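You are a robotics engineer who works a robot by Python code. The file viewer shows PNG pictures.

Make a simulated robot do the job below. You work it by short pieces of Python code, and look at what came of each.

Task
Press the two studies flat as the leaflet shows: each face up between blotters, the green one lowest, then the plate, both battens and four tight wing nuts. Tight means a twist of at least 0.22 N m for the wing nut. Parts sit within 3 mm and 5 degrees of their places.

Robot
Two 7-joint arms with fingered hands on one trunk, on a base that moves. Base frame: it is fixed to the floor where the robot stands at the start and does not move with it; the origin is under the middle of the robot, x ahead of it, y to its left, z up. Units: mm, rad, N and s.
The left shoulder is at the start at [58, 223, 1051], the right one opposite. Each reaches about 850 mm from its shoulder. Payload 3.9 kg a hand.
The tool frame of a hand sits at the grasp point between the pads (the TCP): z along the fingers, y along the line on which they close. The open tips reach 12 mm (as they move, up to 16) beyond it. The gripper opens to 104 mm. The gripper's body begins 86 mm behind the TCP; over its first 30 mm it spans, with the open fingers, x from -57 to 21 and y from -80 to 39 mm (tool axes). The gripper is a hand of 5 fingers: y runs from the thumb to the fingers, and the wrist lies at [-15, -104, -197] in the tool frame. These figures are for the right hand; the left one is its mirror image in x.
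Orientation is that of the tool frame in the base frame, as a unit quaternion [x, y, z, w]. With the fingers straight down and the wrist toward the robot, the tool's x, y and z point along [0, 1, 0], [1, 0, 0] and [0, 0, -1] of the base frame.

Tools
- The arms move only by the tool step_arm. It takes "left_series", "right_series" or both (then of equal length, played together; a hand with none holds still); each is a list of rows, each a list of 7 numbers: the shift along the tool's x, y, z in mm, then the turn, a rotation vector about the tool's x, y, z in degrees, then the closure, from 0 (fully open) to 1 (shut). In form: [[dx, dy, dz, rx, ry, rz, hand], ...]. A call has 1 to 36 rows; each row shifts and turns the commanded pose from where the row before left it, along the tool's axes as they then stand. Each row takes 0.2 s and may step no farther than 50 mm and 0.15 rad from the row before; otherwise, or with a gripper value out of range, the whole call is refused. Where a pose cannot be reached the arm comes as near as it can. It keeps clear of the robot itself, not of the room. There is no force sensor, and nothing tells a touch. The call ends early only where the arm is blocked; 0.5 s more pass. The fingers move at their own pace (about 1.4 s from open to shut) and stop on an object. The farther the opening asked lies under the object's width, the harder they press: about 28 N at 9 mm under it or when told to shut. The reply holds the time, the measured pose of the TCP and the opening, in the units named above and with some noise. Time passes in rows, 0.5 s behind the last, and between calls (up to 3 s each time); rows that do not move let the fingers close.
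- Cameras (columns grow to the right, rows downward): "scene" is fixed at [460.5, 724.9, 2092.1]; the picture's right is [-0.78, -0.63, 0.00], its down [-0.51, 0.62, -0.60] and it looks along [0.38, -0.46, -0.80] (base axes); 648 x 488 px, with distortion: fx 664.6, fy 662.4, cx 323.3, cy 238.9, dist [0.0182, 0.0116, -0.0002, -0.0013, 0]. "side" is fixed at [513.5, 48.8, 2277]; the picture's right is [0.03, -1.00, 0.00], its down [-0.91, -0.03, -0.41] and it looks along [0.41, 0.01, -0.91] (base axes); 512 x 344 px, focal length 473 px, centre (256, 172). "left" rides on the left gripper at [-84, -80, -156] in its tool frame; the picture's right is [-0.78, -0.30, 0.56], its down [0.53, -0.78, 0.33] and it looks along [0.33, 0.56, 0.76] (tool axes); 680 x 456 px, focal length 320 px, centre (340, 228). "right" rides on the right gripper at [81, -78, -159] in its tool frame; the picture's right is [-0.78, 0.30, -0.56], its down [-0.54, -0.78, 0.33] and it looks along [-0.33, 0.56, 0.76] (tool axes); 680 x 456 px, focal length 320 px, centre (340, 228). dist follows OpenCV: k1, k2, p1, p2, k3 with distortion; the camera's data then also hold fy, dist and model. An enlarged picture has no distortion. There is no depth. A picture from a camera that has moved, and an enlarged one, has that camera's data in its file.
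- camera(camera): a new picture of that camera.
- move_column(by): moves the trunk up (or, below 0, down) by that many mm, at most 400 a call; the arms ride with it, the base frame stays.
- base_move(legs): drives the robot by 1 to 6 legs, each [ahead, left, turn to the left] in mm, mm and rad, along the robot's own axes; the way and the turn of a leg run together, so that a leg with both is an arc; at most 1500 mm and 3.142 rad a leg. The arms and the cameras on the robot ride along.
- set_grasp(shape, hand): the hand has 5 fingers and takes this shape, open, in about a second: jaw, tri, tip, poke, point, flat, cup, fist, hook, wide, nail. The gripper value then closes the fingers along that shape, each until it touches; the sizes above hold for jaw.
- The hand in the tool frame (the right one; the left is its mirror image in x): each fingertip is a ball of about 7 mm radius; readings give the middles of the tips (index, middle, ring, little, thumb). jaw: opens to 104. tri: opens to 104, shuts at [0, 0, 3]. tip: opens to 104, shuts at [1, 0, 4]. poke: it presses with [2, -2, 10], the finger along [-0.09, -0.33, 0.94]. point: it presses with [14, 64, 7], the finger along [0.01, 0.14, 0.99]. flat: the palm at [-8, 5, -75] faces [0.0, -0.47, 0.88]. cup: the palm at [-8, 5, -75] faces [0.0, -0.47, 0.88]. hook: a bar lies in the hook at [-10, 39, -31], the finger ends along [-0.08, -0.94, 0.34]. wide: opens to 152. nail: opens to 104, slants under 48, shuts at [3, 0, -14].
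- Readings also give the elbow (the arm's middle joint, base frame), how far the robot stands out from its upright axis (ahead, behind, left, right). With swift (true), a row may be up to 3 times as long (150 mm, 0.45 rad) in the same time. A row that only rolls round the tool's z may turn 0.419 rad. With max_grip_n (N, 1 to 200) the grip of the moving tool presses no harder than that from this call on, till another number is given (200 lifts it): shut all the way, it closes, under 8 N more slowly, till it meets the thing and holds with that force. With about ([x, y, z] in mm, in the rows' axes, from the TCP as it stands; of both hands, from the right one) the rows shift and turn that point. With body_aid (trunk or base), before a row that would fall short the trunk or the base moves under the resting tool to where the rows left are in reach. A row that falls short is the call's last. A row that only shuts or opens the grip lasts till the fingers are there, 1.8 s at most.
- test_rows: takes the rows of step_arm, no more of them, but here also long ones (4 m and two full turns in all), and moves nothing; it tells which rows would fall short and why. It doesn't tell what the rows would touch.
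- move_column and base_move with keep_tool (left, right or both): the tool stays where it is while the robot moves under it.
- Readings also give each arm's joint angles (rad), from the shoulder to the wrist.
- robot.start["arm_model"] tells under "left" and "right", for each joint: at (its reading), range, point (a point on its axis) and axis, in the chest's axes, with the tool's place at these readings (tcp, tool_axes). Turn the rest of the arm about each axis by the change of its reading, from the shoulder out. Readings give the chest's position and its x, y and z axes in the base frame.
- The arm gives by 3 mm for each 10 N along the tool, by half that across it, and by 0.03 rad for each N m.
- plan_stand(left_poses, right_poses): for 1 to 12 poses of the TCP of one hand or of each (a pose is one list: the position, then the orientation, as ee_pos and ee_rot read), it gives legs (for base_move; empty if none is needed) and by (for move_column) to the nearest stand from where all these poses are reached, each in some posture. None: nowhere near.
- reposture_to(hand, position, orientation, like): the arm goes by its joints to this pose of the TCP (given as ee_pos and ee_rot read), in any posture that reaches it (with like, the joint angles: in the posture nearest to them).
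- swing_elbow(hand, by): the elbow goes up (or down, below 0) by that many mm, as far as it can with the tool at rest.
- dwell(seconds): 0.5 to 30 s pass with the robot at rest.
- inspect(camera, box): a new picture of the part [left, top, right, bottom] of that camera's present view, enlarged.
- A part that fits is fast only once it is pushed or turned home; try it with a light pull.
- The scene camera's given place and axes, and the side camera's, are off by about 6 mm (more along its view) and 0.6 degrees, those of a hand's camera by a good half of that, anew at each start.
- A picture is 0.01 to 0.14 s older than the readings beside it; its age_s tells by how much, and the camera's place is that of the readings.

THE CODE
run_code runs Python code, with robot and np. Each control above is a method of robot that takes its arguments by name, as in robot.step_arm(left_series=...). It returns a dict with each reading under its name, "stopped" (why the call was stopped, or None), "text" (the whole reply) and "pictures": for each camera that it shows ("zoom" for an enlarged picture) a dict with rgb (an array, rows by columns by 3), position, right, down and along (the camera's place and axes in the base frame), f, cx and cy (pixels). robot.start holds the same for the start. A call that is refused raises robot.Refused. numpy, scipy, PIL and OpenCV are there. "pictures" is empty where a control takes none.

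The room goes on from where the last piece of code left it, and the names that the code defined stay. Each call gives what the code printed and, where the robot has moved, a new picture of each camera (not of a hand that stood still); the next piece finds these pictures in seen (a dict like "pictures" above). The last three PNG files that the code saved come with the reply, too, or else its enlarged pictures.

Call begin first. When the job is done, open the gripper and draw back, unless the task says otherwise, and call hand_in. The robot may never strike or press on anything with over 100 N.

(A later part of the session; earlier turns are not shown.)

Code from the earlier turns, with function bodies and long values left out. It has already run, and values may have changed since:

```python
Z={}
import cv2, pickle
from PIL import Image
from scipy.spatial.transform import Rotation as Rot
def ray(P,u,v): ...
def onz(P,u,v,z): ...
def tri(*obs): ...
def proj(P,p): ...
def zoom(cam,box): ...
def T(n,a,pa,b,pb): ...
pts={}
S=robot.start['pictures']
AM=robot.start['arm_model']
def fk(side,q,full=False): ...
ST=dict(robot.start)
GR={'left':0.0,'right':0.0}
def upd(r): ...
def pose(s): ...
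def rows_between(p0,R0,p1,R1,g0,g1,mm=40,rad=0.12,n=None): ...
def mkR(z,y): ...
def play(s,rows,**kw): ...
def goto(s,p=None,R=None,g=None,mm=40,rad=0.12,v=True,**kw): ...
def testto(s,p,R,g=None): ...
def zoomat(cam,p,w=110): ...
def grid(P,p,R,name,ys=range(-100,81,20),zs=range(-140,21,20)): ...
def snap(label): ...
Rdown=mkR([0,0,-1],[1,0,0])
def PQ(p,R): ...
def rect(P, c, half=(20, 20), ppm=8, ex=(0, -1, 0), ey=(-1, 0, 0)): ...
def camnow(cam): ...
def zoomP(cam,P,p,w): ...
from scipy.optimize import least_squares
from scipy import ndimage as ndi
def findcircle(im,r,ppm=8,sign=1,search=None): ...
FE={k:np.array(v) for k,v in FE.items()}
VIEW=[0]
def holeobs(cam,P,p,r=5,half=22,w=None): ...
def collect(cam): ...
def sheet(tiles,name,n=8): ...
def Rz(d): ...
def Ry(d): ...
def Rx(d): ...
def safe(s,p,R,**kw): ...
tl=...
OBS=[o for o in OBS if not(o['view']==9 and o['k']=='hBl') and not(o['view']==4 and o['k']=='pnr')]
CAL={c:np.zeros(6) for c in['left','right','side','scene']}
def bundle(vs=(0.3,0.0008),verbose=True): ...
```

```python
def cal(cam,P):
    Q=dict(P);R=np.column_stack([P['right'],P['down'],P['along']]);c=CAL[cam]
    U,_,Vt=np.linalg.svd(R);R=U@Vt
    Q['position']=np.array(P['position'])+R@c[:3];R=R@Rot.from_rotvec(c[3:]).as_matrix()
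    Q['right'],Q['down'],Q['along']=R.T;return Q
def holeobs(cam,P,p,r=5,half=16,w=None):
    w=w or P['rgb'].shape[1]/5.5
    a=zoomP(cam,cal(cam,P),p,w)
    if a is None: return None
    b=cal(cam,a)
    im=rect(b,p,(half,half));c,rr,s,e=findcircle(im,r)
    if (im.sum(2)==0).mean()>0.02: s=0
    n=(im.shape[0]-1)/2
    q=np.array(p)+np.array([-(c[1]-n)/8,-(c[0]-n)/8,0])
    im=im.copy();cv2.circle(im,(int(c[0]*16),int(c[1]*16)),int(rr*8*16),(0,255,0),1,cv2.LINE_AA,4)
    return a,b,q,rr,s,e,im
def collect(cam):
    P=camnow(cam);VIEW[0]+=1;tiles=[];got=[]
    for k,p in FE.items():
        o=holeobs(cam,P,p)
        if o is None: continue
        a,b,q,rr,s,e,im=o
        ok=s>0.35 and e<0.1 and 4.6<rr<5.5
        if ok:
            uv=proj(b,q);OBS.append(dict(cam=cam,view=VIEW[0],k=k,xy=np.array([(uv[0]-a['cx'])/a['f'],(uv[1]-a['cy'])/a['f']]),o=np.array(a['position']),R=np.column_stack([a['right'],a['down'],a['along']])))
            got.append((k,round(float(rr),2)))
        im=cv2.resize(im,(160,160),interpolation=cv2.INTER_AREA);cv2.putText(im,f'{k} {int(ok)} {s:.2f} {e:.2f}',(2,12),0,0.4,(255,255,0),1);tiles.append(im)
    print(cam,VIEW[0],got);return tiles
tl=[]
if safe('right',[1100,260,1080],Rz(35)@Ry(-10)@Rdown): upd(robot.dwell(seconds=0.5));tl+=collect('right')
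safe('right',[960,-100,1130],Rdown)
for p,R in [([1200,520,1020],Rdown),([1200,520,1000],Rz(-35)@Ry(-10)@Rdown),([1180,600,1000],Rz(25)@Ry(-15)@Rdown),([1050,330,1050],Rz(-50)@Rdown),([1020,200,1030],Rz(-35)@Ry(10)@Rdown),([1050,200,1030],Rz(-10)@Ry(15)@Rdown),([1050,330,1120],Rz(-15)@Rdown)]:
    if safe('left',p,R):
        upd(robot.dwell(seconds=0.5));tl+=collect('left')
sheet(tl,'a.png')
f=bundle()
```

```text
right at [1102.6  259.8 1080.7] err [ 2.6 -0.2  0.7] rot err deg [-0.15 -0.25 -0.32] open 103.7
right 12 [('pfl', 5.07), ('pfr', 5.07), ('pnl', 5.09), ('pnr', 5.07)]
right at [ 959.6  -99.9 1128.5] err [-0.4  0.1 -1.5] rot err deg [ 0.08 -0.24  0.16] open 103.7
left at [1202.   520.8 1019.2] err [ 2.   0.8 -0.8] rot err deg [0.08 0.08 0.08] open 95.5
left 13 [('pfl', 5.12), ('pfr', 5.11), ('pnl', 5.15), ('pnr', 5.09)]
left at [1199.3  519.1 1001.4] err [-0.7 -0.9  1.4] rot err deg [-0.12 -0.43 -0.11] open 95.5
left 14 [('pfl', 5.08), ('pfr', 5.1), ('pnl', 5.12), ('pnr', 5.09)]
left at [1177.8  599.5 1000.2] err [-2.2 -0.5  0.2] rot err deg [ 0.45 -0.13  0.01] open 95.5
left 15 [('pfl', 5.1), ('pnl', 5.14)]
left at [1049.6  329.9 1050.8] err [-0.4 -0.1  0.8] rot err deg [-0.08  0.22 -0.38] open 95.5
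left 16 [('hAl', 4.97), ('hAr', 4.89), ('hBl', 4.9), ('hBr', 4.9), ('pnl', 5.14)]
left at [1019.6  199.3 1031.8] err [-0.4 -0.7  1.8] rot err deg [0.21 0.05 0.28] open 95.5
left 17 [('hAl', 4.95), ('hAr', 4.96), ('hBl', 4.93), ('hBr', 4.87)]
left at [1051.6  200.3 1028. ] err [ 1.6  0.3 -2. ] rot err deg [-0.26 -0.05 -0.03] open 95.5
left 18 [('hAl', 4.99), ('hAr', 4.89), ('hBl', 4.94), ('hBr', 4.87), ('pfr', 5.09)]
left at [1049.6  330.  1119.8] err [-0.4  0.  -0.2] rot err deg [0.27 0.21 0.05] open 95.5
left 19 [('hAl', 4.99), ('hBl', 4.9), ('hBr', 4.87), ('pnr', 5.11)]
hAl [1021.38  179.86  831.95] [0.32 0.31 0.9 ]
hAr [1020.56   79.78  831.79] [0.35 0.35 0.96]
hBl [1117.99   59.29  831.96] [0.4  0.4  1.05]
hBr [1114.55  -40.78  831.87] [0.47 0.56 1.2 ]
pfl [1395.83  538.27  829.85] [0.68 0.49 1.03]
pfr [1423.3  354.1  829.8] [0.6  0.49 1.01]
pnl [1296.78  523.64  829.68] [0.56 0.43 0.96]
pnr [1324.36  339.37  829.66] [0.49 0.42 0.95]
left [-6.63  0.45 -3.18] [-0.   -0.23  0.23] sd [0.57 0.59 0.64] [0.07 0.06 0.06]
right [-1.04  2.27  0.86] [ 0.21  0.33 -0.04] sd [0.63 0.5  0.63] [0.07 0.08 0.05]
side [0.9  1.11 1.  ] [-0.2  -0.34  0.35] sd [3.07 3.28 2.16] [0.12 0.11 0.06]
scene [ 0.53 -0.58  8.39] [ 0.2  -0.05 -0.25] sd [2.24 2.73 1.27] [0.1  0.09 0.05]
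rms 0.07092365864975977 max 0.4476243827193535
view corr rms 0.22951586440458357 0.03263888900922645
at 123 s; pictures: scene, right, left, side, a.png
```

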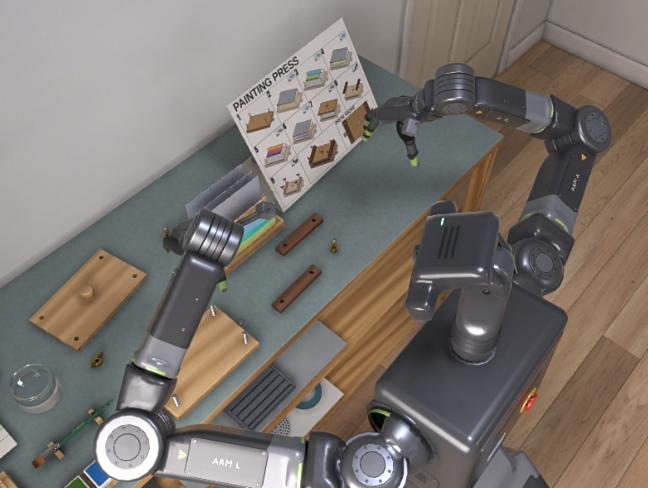

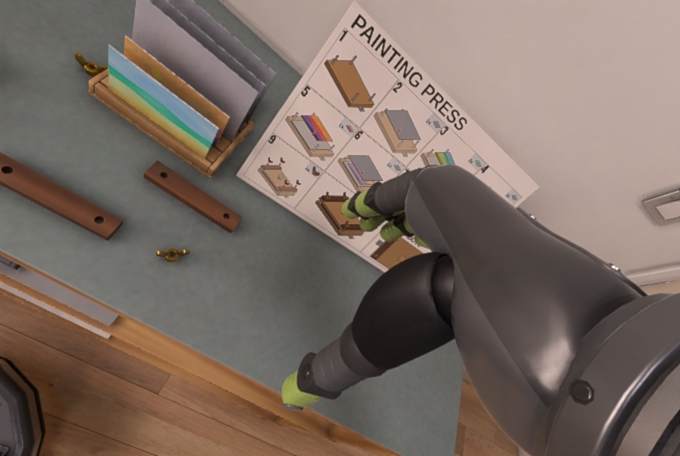

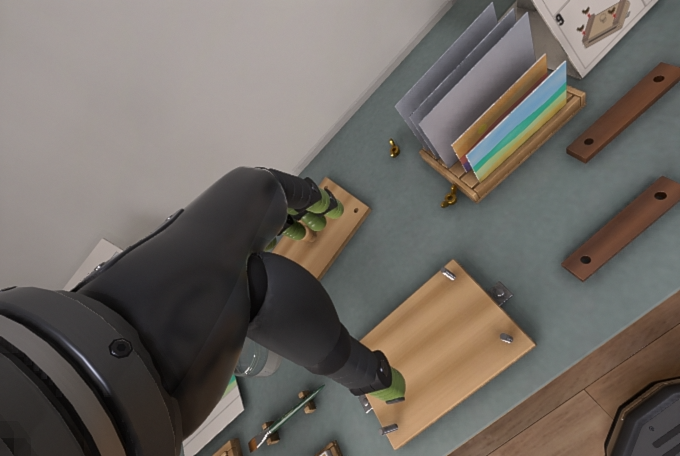

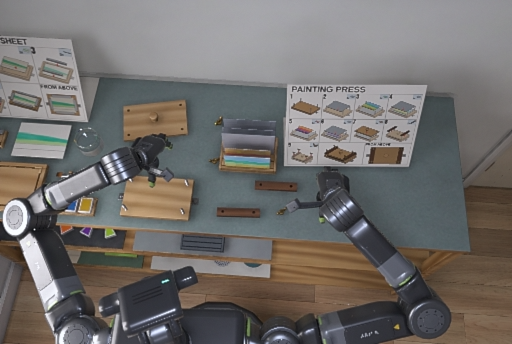

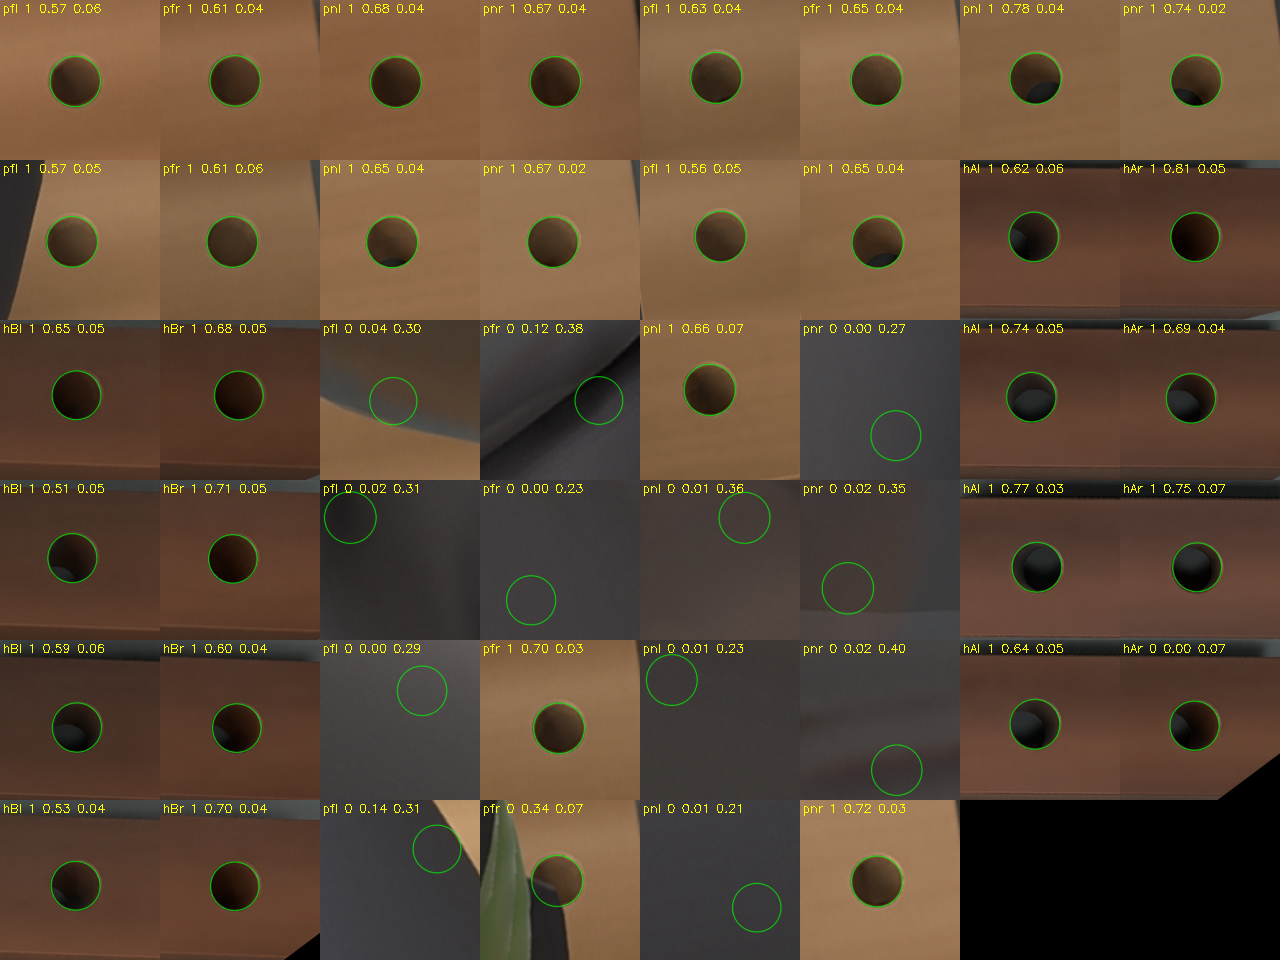

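```python
ZC={k:cal('side' if k[0]=='s' else 'scene',v) for k,v in Z.items()}
def T(n,a,pa,b,pb):
    p,e=tri((ZC[a],pa[0]+.5,pa[1]+.5),(ZC[b],pb[0]+.5,pb[1]+.5)); print(n,p,e); return p
T('base far-left','s_base',(98,41),'c_base',(93,294))
T('base far-right','s_base',(453,63),'c_base',(395,37))
T('base near-left','s_base',(55,250),'c_base',(262,458))
T('base near-right','s_base',(423,274),'c_base',(562,178))
T('base near-right bottom','s_base',(425,286),'c_base',(562,193))
T('base near-left bottom','s_base',(61,262),'c_base',(266,471))
for n,a,b in [('fl top',(103,42),(124,257)),('fr top',(409,62),(385,35)),('nl top',(71,198),(246,376)),('nr top',(387,219),(508,140))]:
    pts[n]=T('bolt '+n,'s_base',a,'c_base',b)
for n,a,b in [('knob',(235,99),(273,179)),('nut',(94,289),(313,434))]:
    pts['p '+n]=T('plate '+n,'s_plate',a,'c_plate',b)
pts['bat nut']=T('bat nut','s_bat',(393,232),'c_bat',(446,179))
for n,a,b in [('g tl',(122,233),(312,315)),('g tr',(385,249),(477,183)),('r tl',(127,190),(283,291)),('r tr',(388,205),(447,162)),
  ('b1 tl',(107,104),(226,237)),('b1 tr',(414,122),(421,88)),('b2 tl',(111,72),(204,220)),('b2 tr',(416,90),(399,73)),('b3 tl',(117,19),(169,193)),('b3 tr',(419,37),(364,47)),
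  ('g bl',(131,292),(325,385)),('rack nl',(95,318),(314,434)),('rack nr',(417,339),(514,266)),('nut3',(67,259),(255,417)),('nut4',(91,40),(104,296))]:
    pts[n]=T(n,'s_rack',a,'c_rack',b)
def shot(cam,p,w):
    P=cal(cam,S[cam] if cam in('side','scene') else camnow(cam));a=zoomP(cam,P,p,w)
    return None if a is None else cal(cam,a)
L1=shot('left',[1225,175,890],150);R1=shot('right',[1225,20,890],170);L2=shot('left',[1065,305,850],150)
```

```text
base far-left [1139.11  502.7   835.41] [0.11, 0.11]
base far-right [1129.83  281.04  832.69] [0.43, 0.43]
base near-left [1000.21  508.91  836.71] [1.2, 1.2]
base near-right [991.29 287.64 834.13] [1.08, 1.08]
base near-right bottom [990.56 288.84 817.39] [0.12, 0.12]
base near-left bottom [999.22 509.65 820.49] [0.2, 0.2]
bolt fl top [1119.27  485.69  879.25] [0.07, 0.07]
bolt fr top [1110.17  300.01  879.26] [0.23, 0.23]
bolt nl top [1019.29  490.83  879.36] [0.07, 0.07]
bolt nr top [1010.72  304.4   878.08] [0.24, 0.24]
plate knob [1359.7   439.04  858.2 ] [1.03, 1.03]
plate nut [1223.39  528.5   828.11] [0.0, 0.0]
bat nut [1027.44  -10.67  828.06] [0.28, 0.28]
g tl [1178.51  177.69  920.47] [0.12, 0.12]
g tr [1171.1    30.87  920.88] [0.62, 0.62]
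r tl [1205.1   176.27  921.66] [0.1, 0.1]
r tr [1198.93   29.57  920.24] [0.53, 0.53]
b1 tl [1238.43  186.49  960.02] [0.09, 0.09]
b1 tr [1230.42   16.45  959.77] [0.56, 0.56]
b2 tl [1259.07  185.47  959.66] [0.01, 0.01]
b2 tr [1250.98   15.54  959.27] [0.46, 0.46]
b3 tl [1292.96  183.91  959.3 ] [0.41, 0.41]
b3 tr [1283.88   14.21  961.  ] [0.47, 0.47]
g bl [1178.34  177.8   843.74] [0.19, 0.19]
rack nl [1171.33  200.21  819.39] [0.65, 0.65]
rack nr [1162.85    9.98  818.1 ] [0.42, 0.42]
nut3 [1206.25  218.33  826.99] [0.37, 0.37]
nut4 [1356.82  212.97  827.07] [0.24, 0.24]
at 126 s; pictures: 256_zoom.png, 258_zoom.png, 260_zoom.png
```

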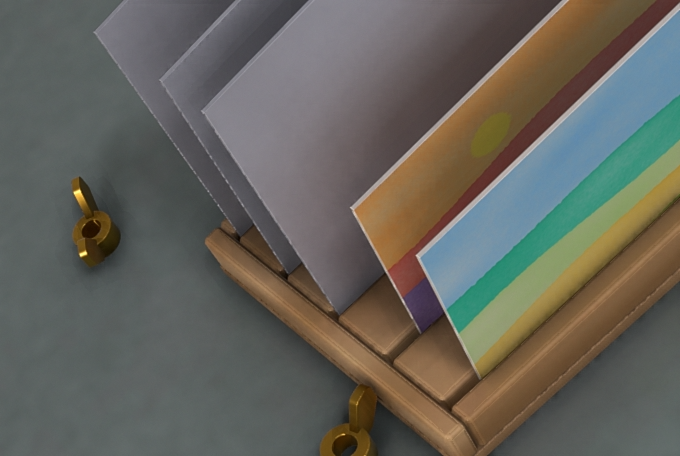

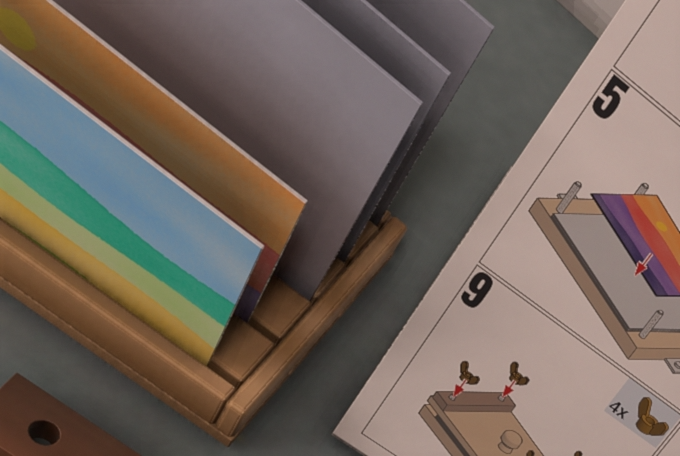

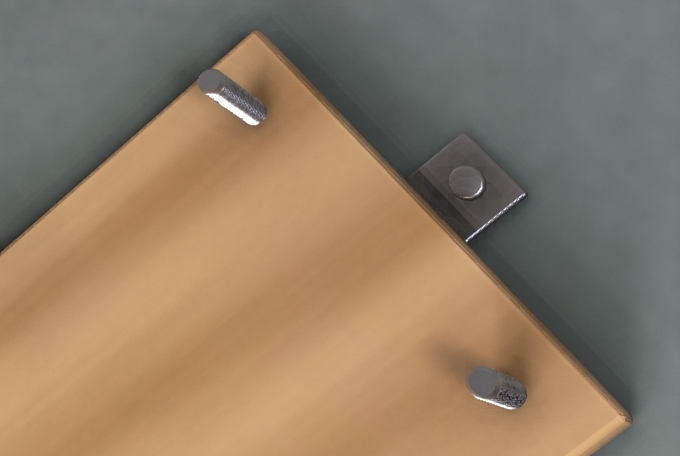

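```python
PC=np.array([1064.86,395.23]);PY=-2.72;ZT=819.8;ZB=835.8;ZBOLT=879.3
def PB(a,b,z=0):
    return np.array([*(PC+Rz(PY)[:2,:2]@[a,b]),z])
BOLT={'fl':(50,93),'fr':(50,-93),'nl':(-50,93),'nr':(-50,-93)}
def ortho(P,c,half,ppm=8,yaw=None):
    yaw=PY if yaw is None else yaw
    return rect(P,c,half,ppm,ex=Rz(yaw)@[0,-1,0],ey=Rz(yaw)@[-1,0,0])
BV=[]
def boltviews(cam):
    P=cal(cam,S[cam] if cam in('side','scene') else camnow(cam));t=[]
    for k,b in BOLT.items():
        a=zoomP(cam,P,PB(*b,ZBOLT-10),P['rgb'].shape[1]/6)
        if a is None: t.append(np.zeros((257,257,3),np.uint8));continue
        a=cal(cam,a);BV.append((cam,k,a))
        im=ortho(a,PB(*b,ZBOLT),(8,8),16).copy()
        cv2.circle(im,(128,128),64,(0,255,0),1,cv2.LINE_AA);cv2.putText(im,cam+k,(2,12),0,0.5,(255,255,0),1);t.append(im)
    return t
tl=[]
for p,R in [([1130,520,1030],Ry(10)@Rdown),([1080,500,1000],Rz(-40)@Ry(5)@Rdown),([1020,520,1000],Rz(-25)@Ry(-5)@Rdown)]:
    if safe('left',p,R):
        upd(robot.dwell(seconds=0.5));tl+=boltviews('left')
tl+=boltviews('scene')
sheet(tl,'a.png',4)
```

```text
left at [1133.7  519.4 1031. ] err [ 3.7 -0.6  1. ] rot err deg [-0.26 -0.34 -0.22] open 95.5
left at [1077.3  499.1  999.7] err [-2.7 -0.9 -0.3] rot err deg [ 0.12 -0.13  0.2 ] open 95.5
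left at [1019.7  520.1 1001. ] err [-0.3  0.1  1. ] rot err deg [-0.1   0.12 -0.11] open 95.5
at 137 s; pictures: scene, left, side, a.png
```

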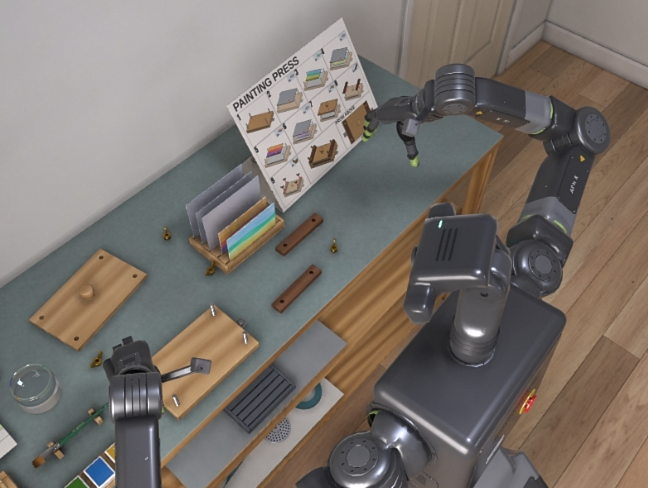

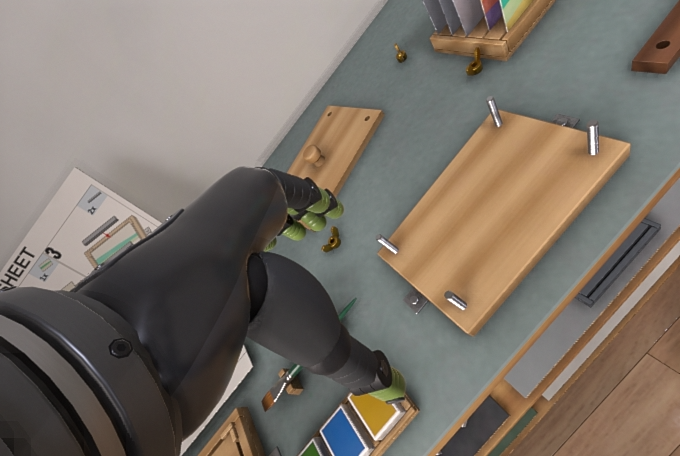

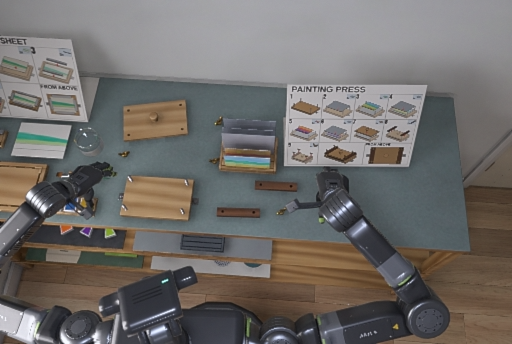

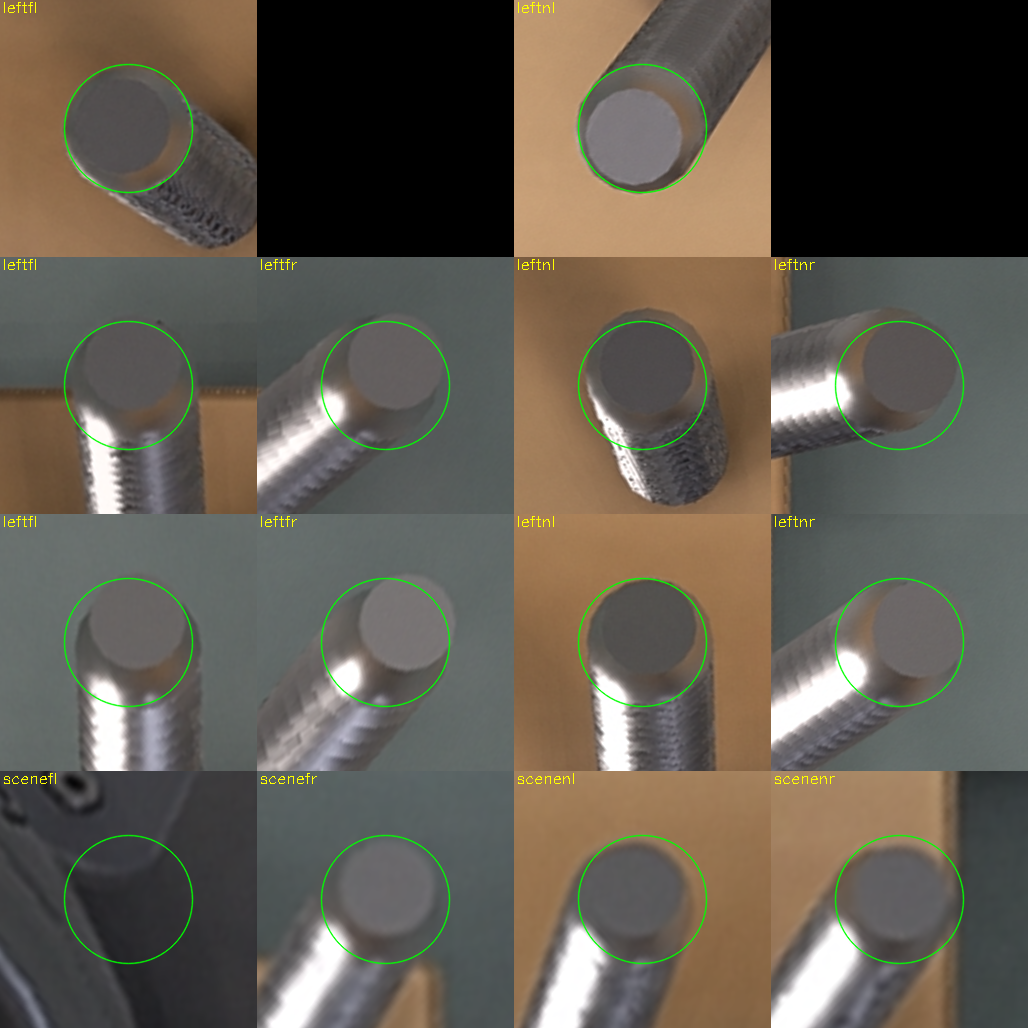

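```python
offs=[(-6,-3),(-8,8),(5,-21),(10,-23),(4,-19),(10,-19),(8,-21),(22,-20),(6,-16),(21,-12),None,(1,-12),(-6,-9),(1,-8)]
assert len(offs)==len(BV)
rays=[]
for (cam,k,a),o in zip(BV,offs):
    if o is None: continue
    q=PB(BOLT[k][0]-o[1]/16,BOLT[k][1]-o[0]/16,ZBOLT);d=q-a['position'];rays.append((k,a['position'],d/np.linalg.norm(d)))
def rs(x):
    out=[]
    for k,o,d in rays:
        p=np.array([*(x[:2]+Rz(x[2])[:2,:2]@BOLT[k]),x[3]]);out+=list((p-o)-d*((p-o)@d))
    return out
f=least_squares(rs,[*PC,PY,ZBOLT]);print(f.x,np.sqrt(np.mean(f.fun**2)))
PC=f.x[:2].copy();PY=f.x[2];ZBOLT=f.x[3]
Sc=cal('scene',S['scene']);Ss=cal('side',S['side'])
for uv in [(5,221),(200,233),(470,250)]: print(onz(Ss,uv[0],uv[1]-1,820))
# IK with elbow choice
def chest(): return np.array(ST['chest position']),np.array(ST['chest axes']).T
def ik(side,p,R,C=None,q0=None,n=30,seed=0):
    c,Rc=C or chest();pl=Rc.T@(np.array(p)-c);Rl=Rc.T@R
    lo,hi=np.array(AM[side]['range']).T;rng=np.random.default_rng(seed);out=[]
    for t in range(n if q0 is None else 1):
        q=rng.uniform(lo+.1,hi-.1) if q0 is None else np.array(q0,float)
        for it in range(60):
            pp,RR,P,A=fk(side,q,True)
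            e=np.concatenate([pl-pp,200*Rot.from_matrix(Rl@RR.T).as_rotvec()])
            if np.linalg.norm(e)<0.5: break
            J=np.vstack([np.cross(A,pp-P).T,200*A.T])
            dq=J.T@np.linalg.solve(J@J.T+100*np.eye(6),e);dq*=min(1,0.5/abs(dq).max())
            q=np.clip(q+dq,lo,hi)
        if np.linalg.norm(e)<1: out.append((float(np.minimum(q-lo,hi-q).min()),q,c+Rc@P[3]))
    return sorted(out,key=lambda t:-t[0])
pp,RR=fk('right',ST['right_joint angles']);c,Rc=chest();print(c+Rc@pp,ST['right_ee_pos'])
def mkC(x,y,lvl,yaw=0):
    dx,z,pt={-1:(60,930,0.30),0:(18.3,1056,0.17),1:(-8,1141,0.07),2:(-25,1270,0.0)}[lvl]
    return np.array([x,y,0])+Rz(yaw)@[dx,0,z],Rz(yaw)@Ry(np.degrees(pt))
def Rfar(th): return Rz(PY)@Ry(90-th)@Rdown
print(Rfar(20))
for lvl in (0,1):
  for y in (250,350,450):
    C=mkC(610,y,lvl)
    for nm,p,R in [('pick b3',[1288,99,955],Rz(PY)@Rdown),('far study',PB(42,0,868),Rfar(20)),('far blot',PB(62,0,866),Rfar(13))]:
        o=ik('right',p,R,C,n=16);print(lvl,y,nm,[(round(m,2),q.round(1).tolist(),e.round().tolist()) for m,q,e in o[:1]])
```

```text
[1065.21  395.17   -2.73  880.57] 0.30879931196661825
[980.01 886.61 820.  ]
[954.62 250.25 820.  ]
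[ 919.4  -601.28  820.  ]
[ 957.66 -101.53 1130.37] [959.2, -100.8, 1130.5]
[[ 0.05  0.34 -0.94]
 [ 1.   -0.02  0.04]
 [ 0.   -0.94 -0.34]]
0 250 pick b3 [(0.54, [1.7, 0.5, -1.2, 1.3, -2.2, 1.5, -2.4], [968.0, -99.0, 1051.0])]
0 250 far study []
0 250 far blot []
0 350 pick b3 [(0.46, [1.7, 0.6, -1.1, 1.3, -2.1, 1.4, -2.5], [940.0, -53.0, 1040.0])]
0 350 far study []
0 350 far blot []
0 450 pick b3 [(0.21, [1.6, 0.7, -1.0, 1.2, -2.1, 1.4, -2.8], [916.0, 16.0, 1029.0])]
0 450 far study [(0.02, [2.0, -0.1, -2.6, 0.7, -0.3, 1.8, -2.7], [985.0, 259.0, 1113.0])]
0 450 far blot []
1 250 pick b3 [(0.68, [1.4, 0.4, -1.2, 1.2, 0.8, -1.3, 0.7], [943.0, -85.0, 1087.0])]
1 250 far study []
1 250 far blot []
1 350 pick b3 [(0.73, [1.4, 0.6, -1.1, 1.2, 0.9, -1.3, 0.6], [917.0, -39.0, 1082.0])]
1 350 far study []
1 350 far blot []
1 450 pick b3 [(0.78, [1.4, 0.7, -1.0, 1.1, 1.0, -1.2, 0.3], [895.0, 29.0, 1079.0])]
1 450 far study []
1 450 far blot []
at 137 s; pictures: none, as the robot has not moved
```

```python
for n,a,b in [('tl',(287,85),(227,106)),('bl',(285,166),(285,211))]:
    print(n,tri((Ss,*a),(Sc,*b)))
RA=mkR([0,1,0],[0,0,-1]);RB=mkR([0,0,-1],[0,-1,0])
def path_margin(side,C,q0,poses,n=12):
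    q=np.array(q0);c,Rc=C;lo,hi=np.array(AM[side]['range']).T;ms=[]
    pp,RR=fk(side,q);p0=c+Rc@pp;R0=Rc@RR
    for p1,R1 in poses:
        rv=Rot.from_matrix(R0.T@R1).as_rotvec();m=9
        for i in range(1,n+1):
            o=ik(side,p0+(np.array(p1)-p0)*i/n,R0@Rot.from_rotvec(rv*i/n).as_matrix(),C,q0=q)
            if not o: ms.append(('fail',i,q.round(1).tolist()));return ms
            q=o[0][1];m=min(m,o[0][0])
        ms.append((round(m,2),q.round(1).tolist(),o[0][2].round().tolist()));p0=np.array(p1);R0=R1
    return ms
for lvl in (0,1):
  for y in (230,320):
    C=mkC(590,y,lvl)
    for yaw in (0,-25):
      H=np.array([1070,330,970.])
      pA=H+Rz(yaw)@[-42,-62,0]
      print(lvl,y,yaw)
      for nm,s,p,R in [('pick','right',[1252,58,955],Rz(PY)@Rdown),('A','right',pA,Rz(yaw)@RA),('B','left',H,Rz(yaw)@RB),('place','left',PB(0,0,836),Rz(PY)@Rdown)]:
        o=ik(s,p,R,C,n=14)
        o1=[t for t in o if t[1][5]>0][:1]+[t for t in o if t[1][5]<0][:1]
        print('   ',nm,[(round(m,2),q.round(1).tolist()) for m,q,e in o1])
```

```text
tl (array([1339.18,  -14.47, 1085.09]), [0.03, 0.03])
bl (array([1189.74,  -20.98,  827.65]), [0.37, 0.37])
0 230 0
    pick [(0.52, [1.7, 0.5, -1.2, 1.4, -2.2, 1.5, -2.4]), (0.0, [2.5, 0.3, -2.6, 1.4, 2.0, -0.7, 0.9])]
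    A [(0.51, [1.1, 0.5, -0.7, 2.0, -1.6, 1.4, -0.3]), (0.0, [2.5, 0.5, -2.5, 2.0, -2.9, -0.4, 1.5])]
    B [(0.09, [-0.8, 2.5, 1.0, 1.7, -0.6, 1.0, 2.2]), (0.3, [1.4, 0.5, -0.7, 1.7, 1.7, -1.7, -0.5])]
    place [(0.3, [1.3, 0.8, -1.1, 2.2, -2.3, 1.6, -2.0]), (0.0, [-0.6, 2.6, 0.6, 2.2, 1.0, -0.8, 1.8])]
0 230 -25
    pick [(0.52, [1.7, 0.5, -1.2, 1.4, -2.2, 1.5, -2.4]), (0.0, [2.5, 0.3, -2.6, 1.4, 2.0, -0.7, 0.9])]
    A [(0.19, [1.3, 0.6, -1.0, 2.3, -2.1, 1.2, 0.5]), (0.19, [2.4, 0.5, -2.1, 2.3, 0.8, -0.4, -1.9])]
    B [(0.0, [2.5, 0.3, -2.6, 1.5, 0.0, 1.2, 1.4]), (0.17, [1.5, 0.5, -0.8, 1.5, 1.9, -1.8, -0.9])]
    place [(0.3, [1.3, 0.8, -1.1, 2.2, -2.3, 1.6, -2.0]), (0.0, [-0.6, 2.6, 0.6, 2.2, 1.0, -0.8, 1.8])]
0 320 0
    pick [(0.47, [1.6, 0.7, -1.1, 1.4, -2.1, 1.5, -2.5]), (0.0, [2.5, 0.5, -2.6, 1.4, 1.9, -0.7, 0.7])]
    A [(0.49, [1.1, 0.8, -0.7, 2.0, -1.3, 1.3, -0.5]), (0.0, [-0.5, 2.5, 0.4, 2.0, -2.9, -0.6, 1.3])]
    B [(0.0, [2.6, 0.2, -2.6, 1.6, 0.2, 0.8, 1.8]), (0.45, [1.6, 0.4, -0.9, 1.6, 1.7, -1.6, -0.4])]
    place [(0.32, [1.4, 0.6, -1.3, 2.1, -2.4, 1.7, -1.8])]
0 320 -25
    pick [(0.47, [1.6, 0.7, -1.1, 1.4, -2.1, 1.5, -2.5]), (0.0, [2.5, 0.5, -2.6, 1.4, 1.9, -0.7, 0.7])]
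    A [(0.11, [2.5, 0.8, -2.4, 2.4, -1.9, 0.2, 0.7])]
    B [(0.0, [2.5, 0.1, -2.6, 1.4, 0.2, 1.2, 1.4]), (0.29, [1.6, 0.3, -1.0, 1.4, 1.9, -1.7, -0.9])]
    place [(0.32, [1.4, 0.6, -1.3, 2.1, -2.4, 1.7, -1.8])]
1 230 0
    pick [(0.59, [1.4, 0.5, -1.2, 1.3, -2.3, 1.3, -2.4]), (0.62, [1.4, 0.5, -1.0, 1.3, 0.8, -1.4, 0.7])]
    A [(0.63, [0.9, 0.5, -0.7, 1.9, -1.7, 1.3, -0.6]), (0.0, [2.1, 0.5, -2.4, 1.9, -2.9, -0.4, 1.3])]
    B [(0.07, [-1.1, 2.5, 1.0, 1.6, -0.7, 0.9, 2.1]), (0.54, [1.3, 0.6, -1.0, 1.6, 1.7, -1.5, -0.7])]
    place [(0.35, [1.2, 0.9, -1.4, 2.1, -2.5, 1.3, -1.9]), (0.0, [-1.1, 2.6, 0.6, 2.1, 0.7, -0.8, 1.9])]
1 230 -25
    pick [(0.59, [1.4, 0.5, -1.2, 1.3, -2.3, 1.3, -2.4]), (0.62, [1.4, 0.5, -1.0, 1.3, 0.8, -1.4, 0.7])]
    A [(0.3, [0.4, -0.0, -0.4, 2.2, -2.5, 1.7, -0.3]), (0.29, [1.7, 0.6, -1.9, 2.2, 0.8, -0.6, -2.3])]
    B [(0.0, [2.2, 0.3, -2.6, 1.4, -0.0, 1.1, 1.3]), (0.28, [1.3, 0.5, -0.9, 1.4, 1.8, -1.7, -1.1])]
    place [(0.35, [1.2, 0.9, -1.4, 2.1, -2.5, 1.3, -1.9]), (0.0, [-1.1, 2.6, 0.6, 2.1, 0.7, -0.8, 1.9])]
1 320 0
    pick [(0.45, [1.4, 0.6, -1.1, 1.3, -2.2, 1.3, -2.5]), (0.67, [1.3, 0.6, -1.0, 1.3, 0.9, -1.3, 0.6])]
    A [(0.61, [0.9, 0.8, -0.8, 1.9, -1.4, 1.2, -0.8])]
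    B [(0.0, [2.3, 0.2, -2.6, 1.5, 0.1, 0.7, 1.7]), (0.71, [1.4, 0.5, -1.2, 1.5, 1.7, -1.3, -0.5])]
    place [(0.37, [1.4, 0.6, -1.6, 2.0, -2.5, 1.4, -1.7])]
1 320 -25
    pick [(0.45, [1.4, 0.6, -1.1, 1.3, -2.2, 1.3, -2.5]), (0.67, [1.3, 0.6, -1.0, 1.3, 0.9, -1.3, 0.6])]
    A [(0.22, [1.7, 1.0, -1.9, 2.3, -2.1, 0.4, 0.5])]
    B [(0.0, [2.2, 0.1, -2.6, 1.3, 0.1, 1.1, 1.4]), (0.38, [1.4, 0.3, -1.0, 1.3, 1.8, -1.6, -1.0])]
    place [(0.37, [1.4, 0.6, -1.6, 2.0, -2.5, 1.4, -1.7])]
at 137 s; pictures: none, as the robot has not moved
```

```python
safe('left',[1030,520,1050],Rdown)
upd(robot.set_grasp(shape='wide',hand='left'));GR['left']=0
WT=[]
for g in [0,0.03,0.06,0.09,0.12,0.15,0.2,0.25,0.3,0.35,0.4,0.45]:
    play('left',[[0,0,0,0,0,0,g]]);WT.append((g,ST['left_opening'],np.array(ST['left_fingertips'])));print(g,ST['left_opening'],ST['left_fingertips'])
play('left',[[0,0,0,0,0,0,0]]);print(ST['left_opening'],ST['left_fingertips'])
upd(robot.set_grasp(shape='tri',hand='right'));GR['right']=0
for g in [0.7,0.8,0.85,0.9,0.95,1,0.9]:
    play('right',[[0,0,0,0,0,0,g]]);print(g,ST['right_opening'],ST['right_fingertips'])
```

```text
left at [1030.4  520.1 1050.3] err [0.4 0.1 0.3] rot err deg [ 0.   -0.16  0.32] open 95.5
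0 151.3 [[-5.5, 82.4, -14.6], [11.0, 83.3, -13.0], [27.5, 84.1, -17.2], [45.2, 75.9, -34.7], [0.7, -83.9, -14.9]]
0.03 149.0 [[-5.5, 77.0, -11.5], [10.6, 80.9, -12.0], [28.6, 81.9, -15.0], [44.3, 73.8, -33.1], [-0.1, -78.3, -11.3]]
0.06 143.2 [[-5.4, 75.9, -9.7], [11.6, 77.0, -8.9], [28.0, 78.8, -13.6], [44.3, 75.1, -34.3], [0.3, -72.0, -6.0]]
0.09 140.2 [[-5.4, 75.9, -9.7], [10.9, 75.7, -8.5], [27.4, 77.1, -11.0], [44.1, 71.9, -30.1], [0.5, -76.2, -8.1]]
0.12 133.3 [[-5.7, 72.0, -7.1], [10.7, 74.0, -6.1], [27.5, 75.5, -9.1], [44.5, 70.4, -28.4], [0.2, -74.0, -6.9]]
0.15 130.0 [[-6.1, 70.1, -5.1], [10.8, 72.3, -4.2], [27.2, 73.4, -7.7], [43.3, 69.5, -27.4], [-0.4, -71.0, -5.4]]
0.2 122.2 [[-6.0, 66.8, -2.0], [10.9, 67.3, -0.5], [27.1, 69.1, -6.0], [42.4, 63.5, -24.4], [0.3, -67.0, -3.2]]
0.25 111.6 [[-6.2, 64.5, 0.0], [10.4, 63.8, 1.6], [27.1, 64.9, -2.6], [42.8, 59.3, -19.7], [0.4, -65.1, -1.0]]
0.3 102.2 [[-6.3, 58.4, 2.8], [11.3, 61.4, 3.3], [27.7, 60.8, -0.5], [42.5, 56.3, -18.8], [1.4, -59.7, 1.2]]
0.35 96.5 [[-5.3, 51.4, 5.5], [10.9, 56.7, 3.3], [27.6, 57.3, 0.1], [42.1, 56.0, -17.3], [-0.6, -56.7, 1.8]]
0.4 94.5 [[-6.1, 50.9, 5.4], [11.1, 52.4, 4.3], [26.9, 52.7, 0.3], [43.0, 50.7, -16.8], [0.3, -54.1, 3.4]]
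0.45 86.0 [[-5.5, 51.2, 3.7], [10.8, 48.1, 4.5], [27.3, 48.9, 0.0], [43.0, 50.7, -16.8], [-0.3, -47.7, 3.8]]
151.8 [[-6.4, 82.7, -14.4], [10.1, 83.0, -12.5], [26.6, 83.2, -16.9], [44.3, 74.6, -35.0], [0.2, -82.6, -15.3]]
0.7 31.6 [[9.5, 21.5, 3.8], [-8.2, 21.4, 4.4], [-25.2, -6.8, -55.8], [-36.3, -8.3, -62.2], [-0.4, -23.2, 2.9]]
0.8 22.5 [[8.8, 16.7, 5.0], [-8.9, 17.2, 3.3], [-25.2, -6.8, -55.8], [-36.3, -8.3, -62.2], [-0.1, -18.2, 1.8]]
0.85 16.2 [[7.8, 14.0, 4.6], [-9.3, 14.8, 4.3], [-25.6, -6.6, -54.3], [-37.2, -8.7, -62.4], [-0.3, -15.5, 3.1]]
0.9 11.6 [[7.7, 10.8, 3.2], [-8.8, 10.9, 3.0], [-25.2, -6.9, -56.0], [-35.9, -8.2, -62.4], [-0.7, -8.4, 1.7]]
0.95 4.6 [[7.9, 9.8, 3.1], [-8.2, 8.8, 3.3], [-24.7, -6.6, -54.6], [-35.9, -8.2, -62.4], [0.4, -9.5, 2.7]]
1 0.1 [[9.0, 3.4, 3.5], [-9.7, 2.8, 2.1], [-24.7, -7.0, -58.0], [-35.8, -8.5, -64.9], [0.4, 0.4, 0.0]]
0.9 8.8 [[8.6, 11.5, 4.1], [-9.2, 12.4, 3.9], [-24.9, -7.5, -56.8], [-35.6, -8.8, -62.2], [0.8, -12.8, 2.7]]
at 165 s; pictures: scene, right, left, side
```

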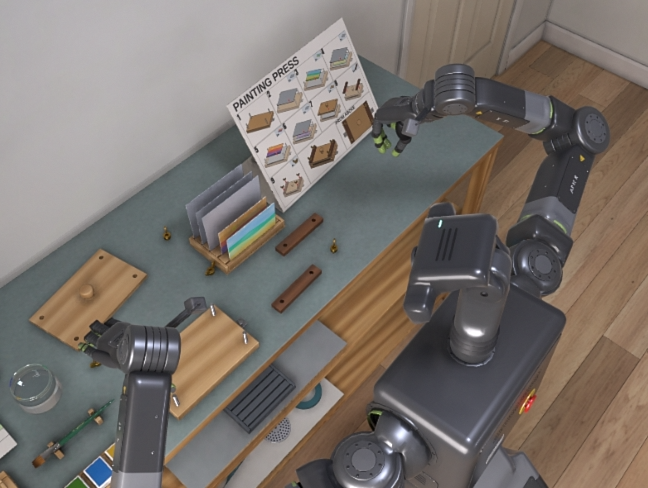

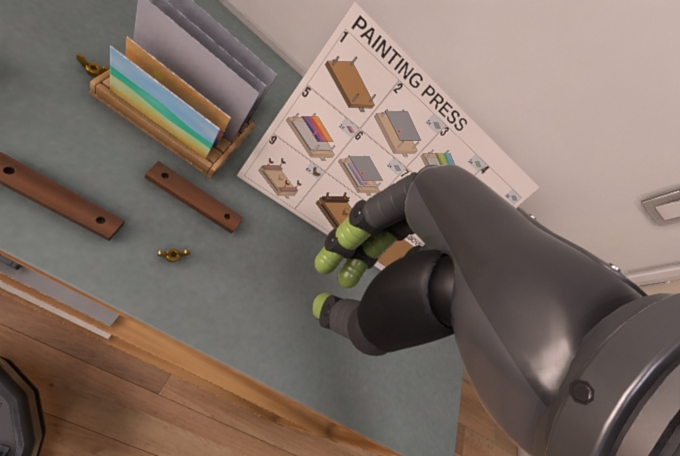

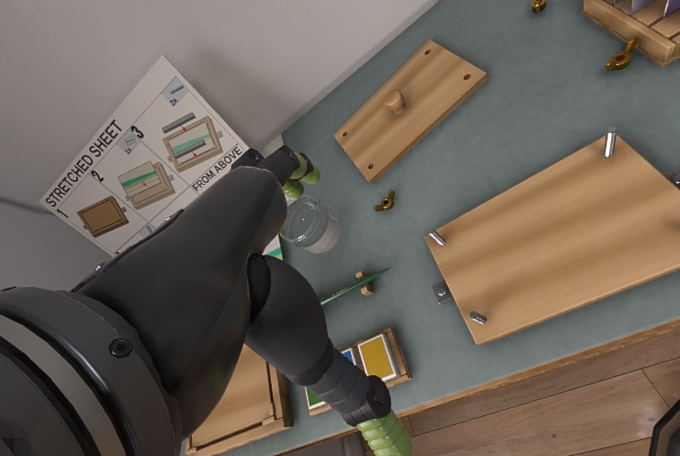

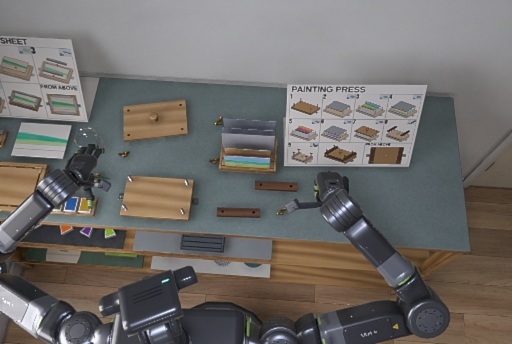

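```python
H=np.array([1075,340,990.])
safe('left',[1060,560,1080],RB)
safe('right',[1030,150,1080],Rdown)
safe('right',H+[-44,-64.5,0],RA)
print(ST['right_joint angles'],ST['right_elbow'])
play('right',[[0,0,0,0,0,0,0.96]])
safe('left',H+[0,0,70],RB)
print(testto('left',H+[0,0,-7],RB))
print(ST['left_joint angles'],ST['left_elbow'])
```

```text
left at [1060.   558.5 1082.7] err [ 0.  -1.5  2.7] rot err deg [ 0.11  0.34 -0.34] open 151.8
right at [1031.3  149.2 1078.3] err [ 1.3 -0.8 -1.7] rot err deg [ 0.08 -0.08  0.16] open 9.0
right at [1031.9  276.8  991.7] err [0.9 1.3 1.7] rot err deg [-0.32  0.08 -0.41] open 9.0
[1.372, 0.67, -1.347, 1.813, -1.285, 0.864, -0.609] [864.0, -183.4, 1072.8]
left at [1074.1  339.6 1061.3] err [-0.9 -0.4  1.3] rot err deg [ 0.23 -0.34 -0.11] open 151.8
every row is in reach
left fingertips at the last pose, as now bent (base frame): [[1069.0, 257.0, 998.0], [1086.0, 257.0, 996.0], [1102.0, 257.0, 1000.0], [1120.0, 263.0, 1020.0], [1075.0, 423.0, 997.0]]
[1.513, 0.576, -0.97, 1.438, 1.813, -1.592, -0.677] [883.8, 618.1, 1115.3]
at 177 s; pictures: scene, right, left, side
```

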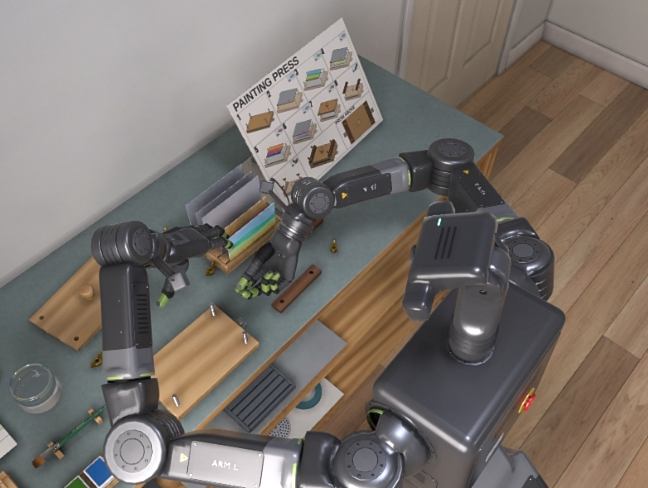

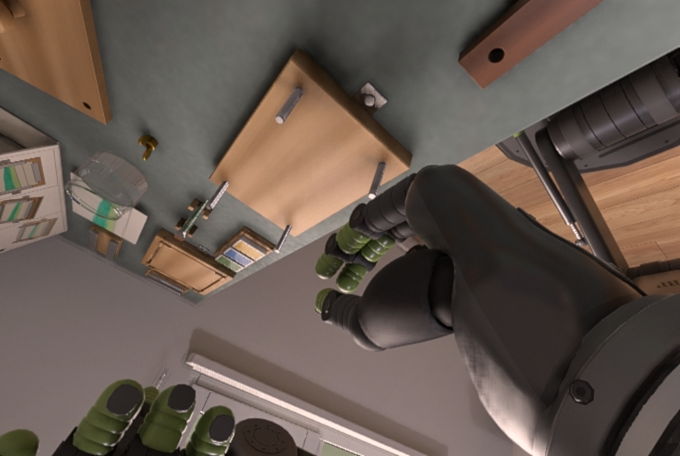

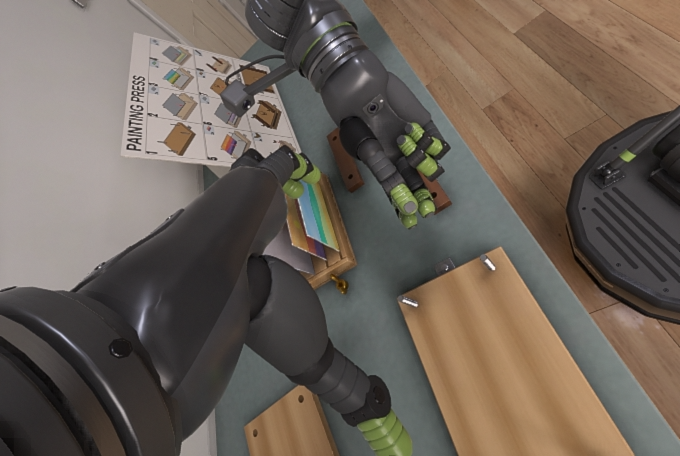

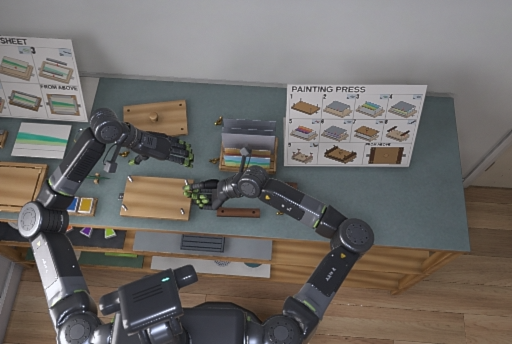

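```python
def tips(s,n=1):
    p,R=pose(s);return p+np.array(ST[s+'_fingertips'])@R.T
def drawtips(P,im=None,sides=('left','right')):
    im=P['rgb'].copy() if im is None else im
    for s in sides:
        for t in tips(s):
            z=(t-P['position'])@P['along']
            if z<20: continue
            u,v=proj(P,t)-0.5
            if abs(u)<3000 and abs(v)<3000: cv2.circle(im,(int(u*8),int(v*8)),int(7*P['f']/z*8),(255,0,0),1,cv2.LINE_AA,3)
    return im
goto('left',H+[0,0,-7],RB,mm=20)
play('left',[[0,0,0,0,0,0,0.1]])
upd(robot.dwell(seconds=0.5))
print(ST['left_opening'],ST['left_fingertips'])
a=shot('right',H+[-15,-65,0],300);b=shot('left',H+[-20,-65,0],200);c=shot('scene',H+[0,0,0],140);d=shot('side',H+[0,0,0],90)
Image.fromarray(np.hstack([drawtips(a),drawtips(b)])).save('a.png')
Image.fromarray(drawtips(c)).save('b.png');Image.fromarray(drawtips(d)).save('c.png')
```

```text
left at [1075.2  340.3  982.1] err [ 0.2  0.3 -0.9] rot err deg [-0.23  0.23 -0.11] open 151.8
136.9 [[-6.1, 74.8, -8.2], [11.3, 75.5, -6.2], [26.5, 76.0, -10.5], [44.2, 71.6, -31.7], [0.2, -75.2, -8.1]]
at 181 s; pictures: scene, left, side, a.png, b.png, c.png
```

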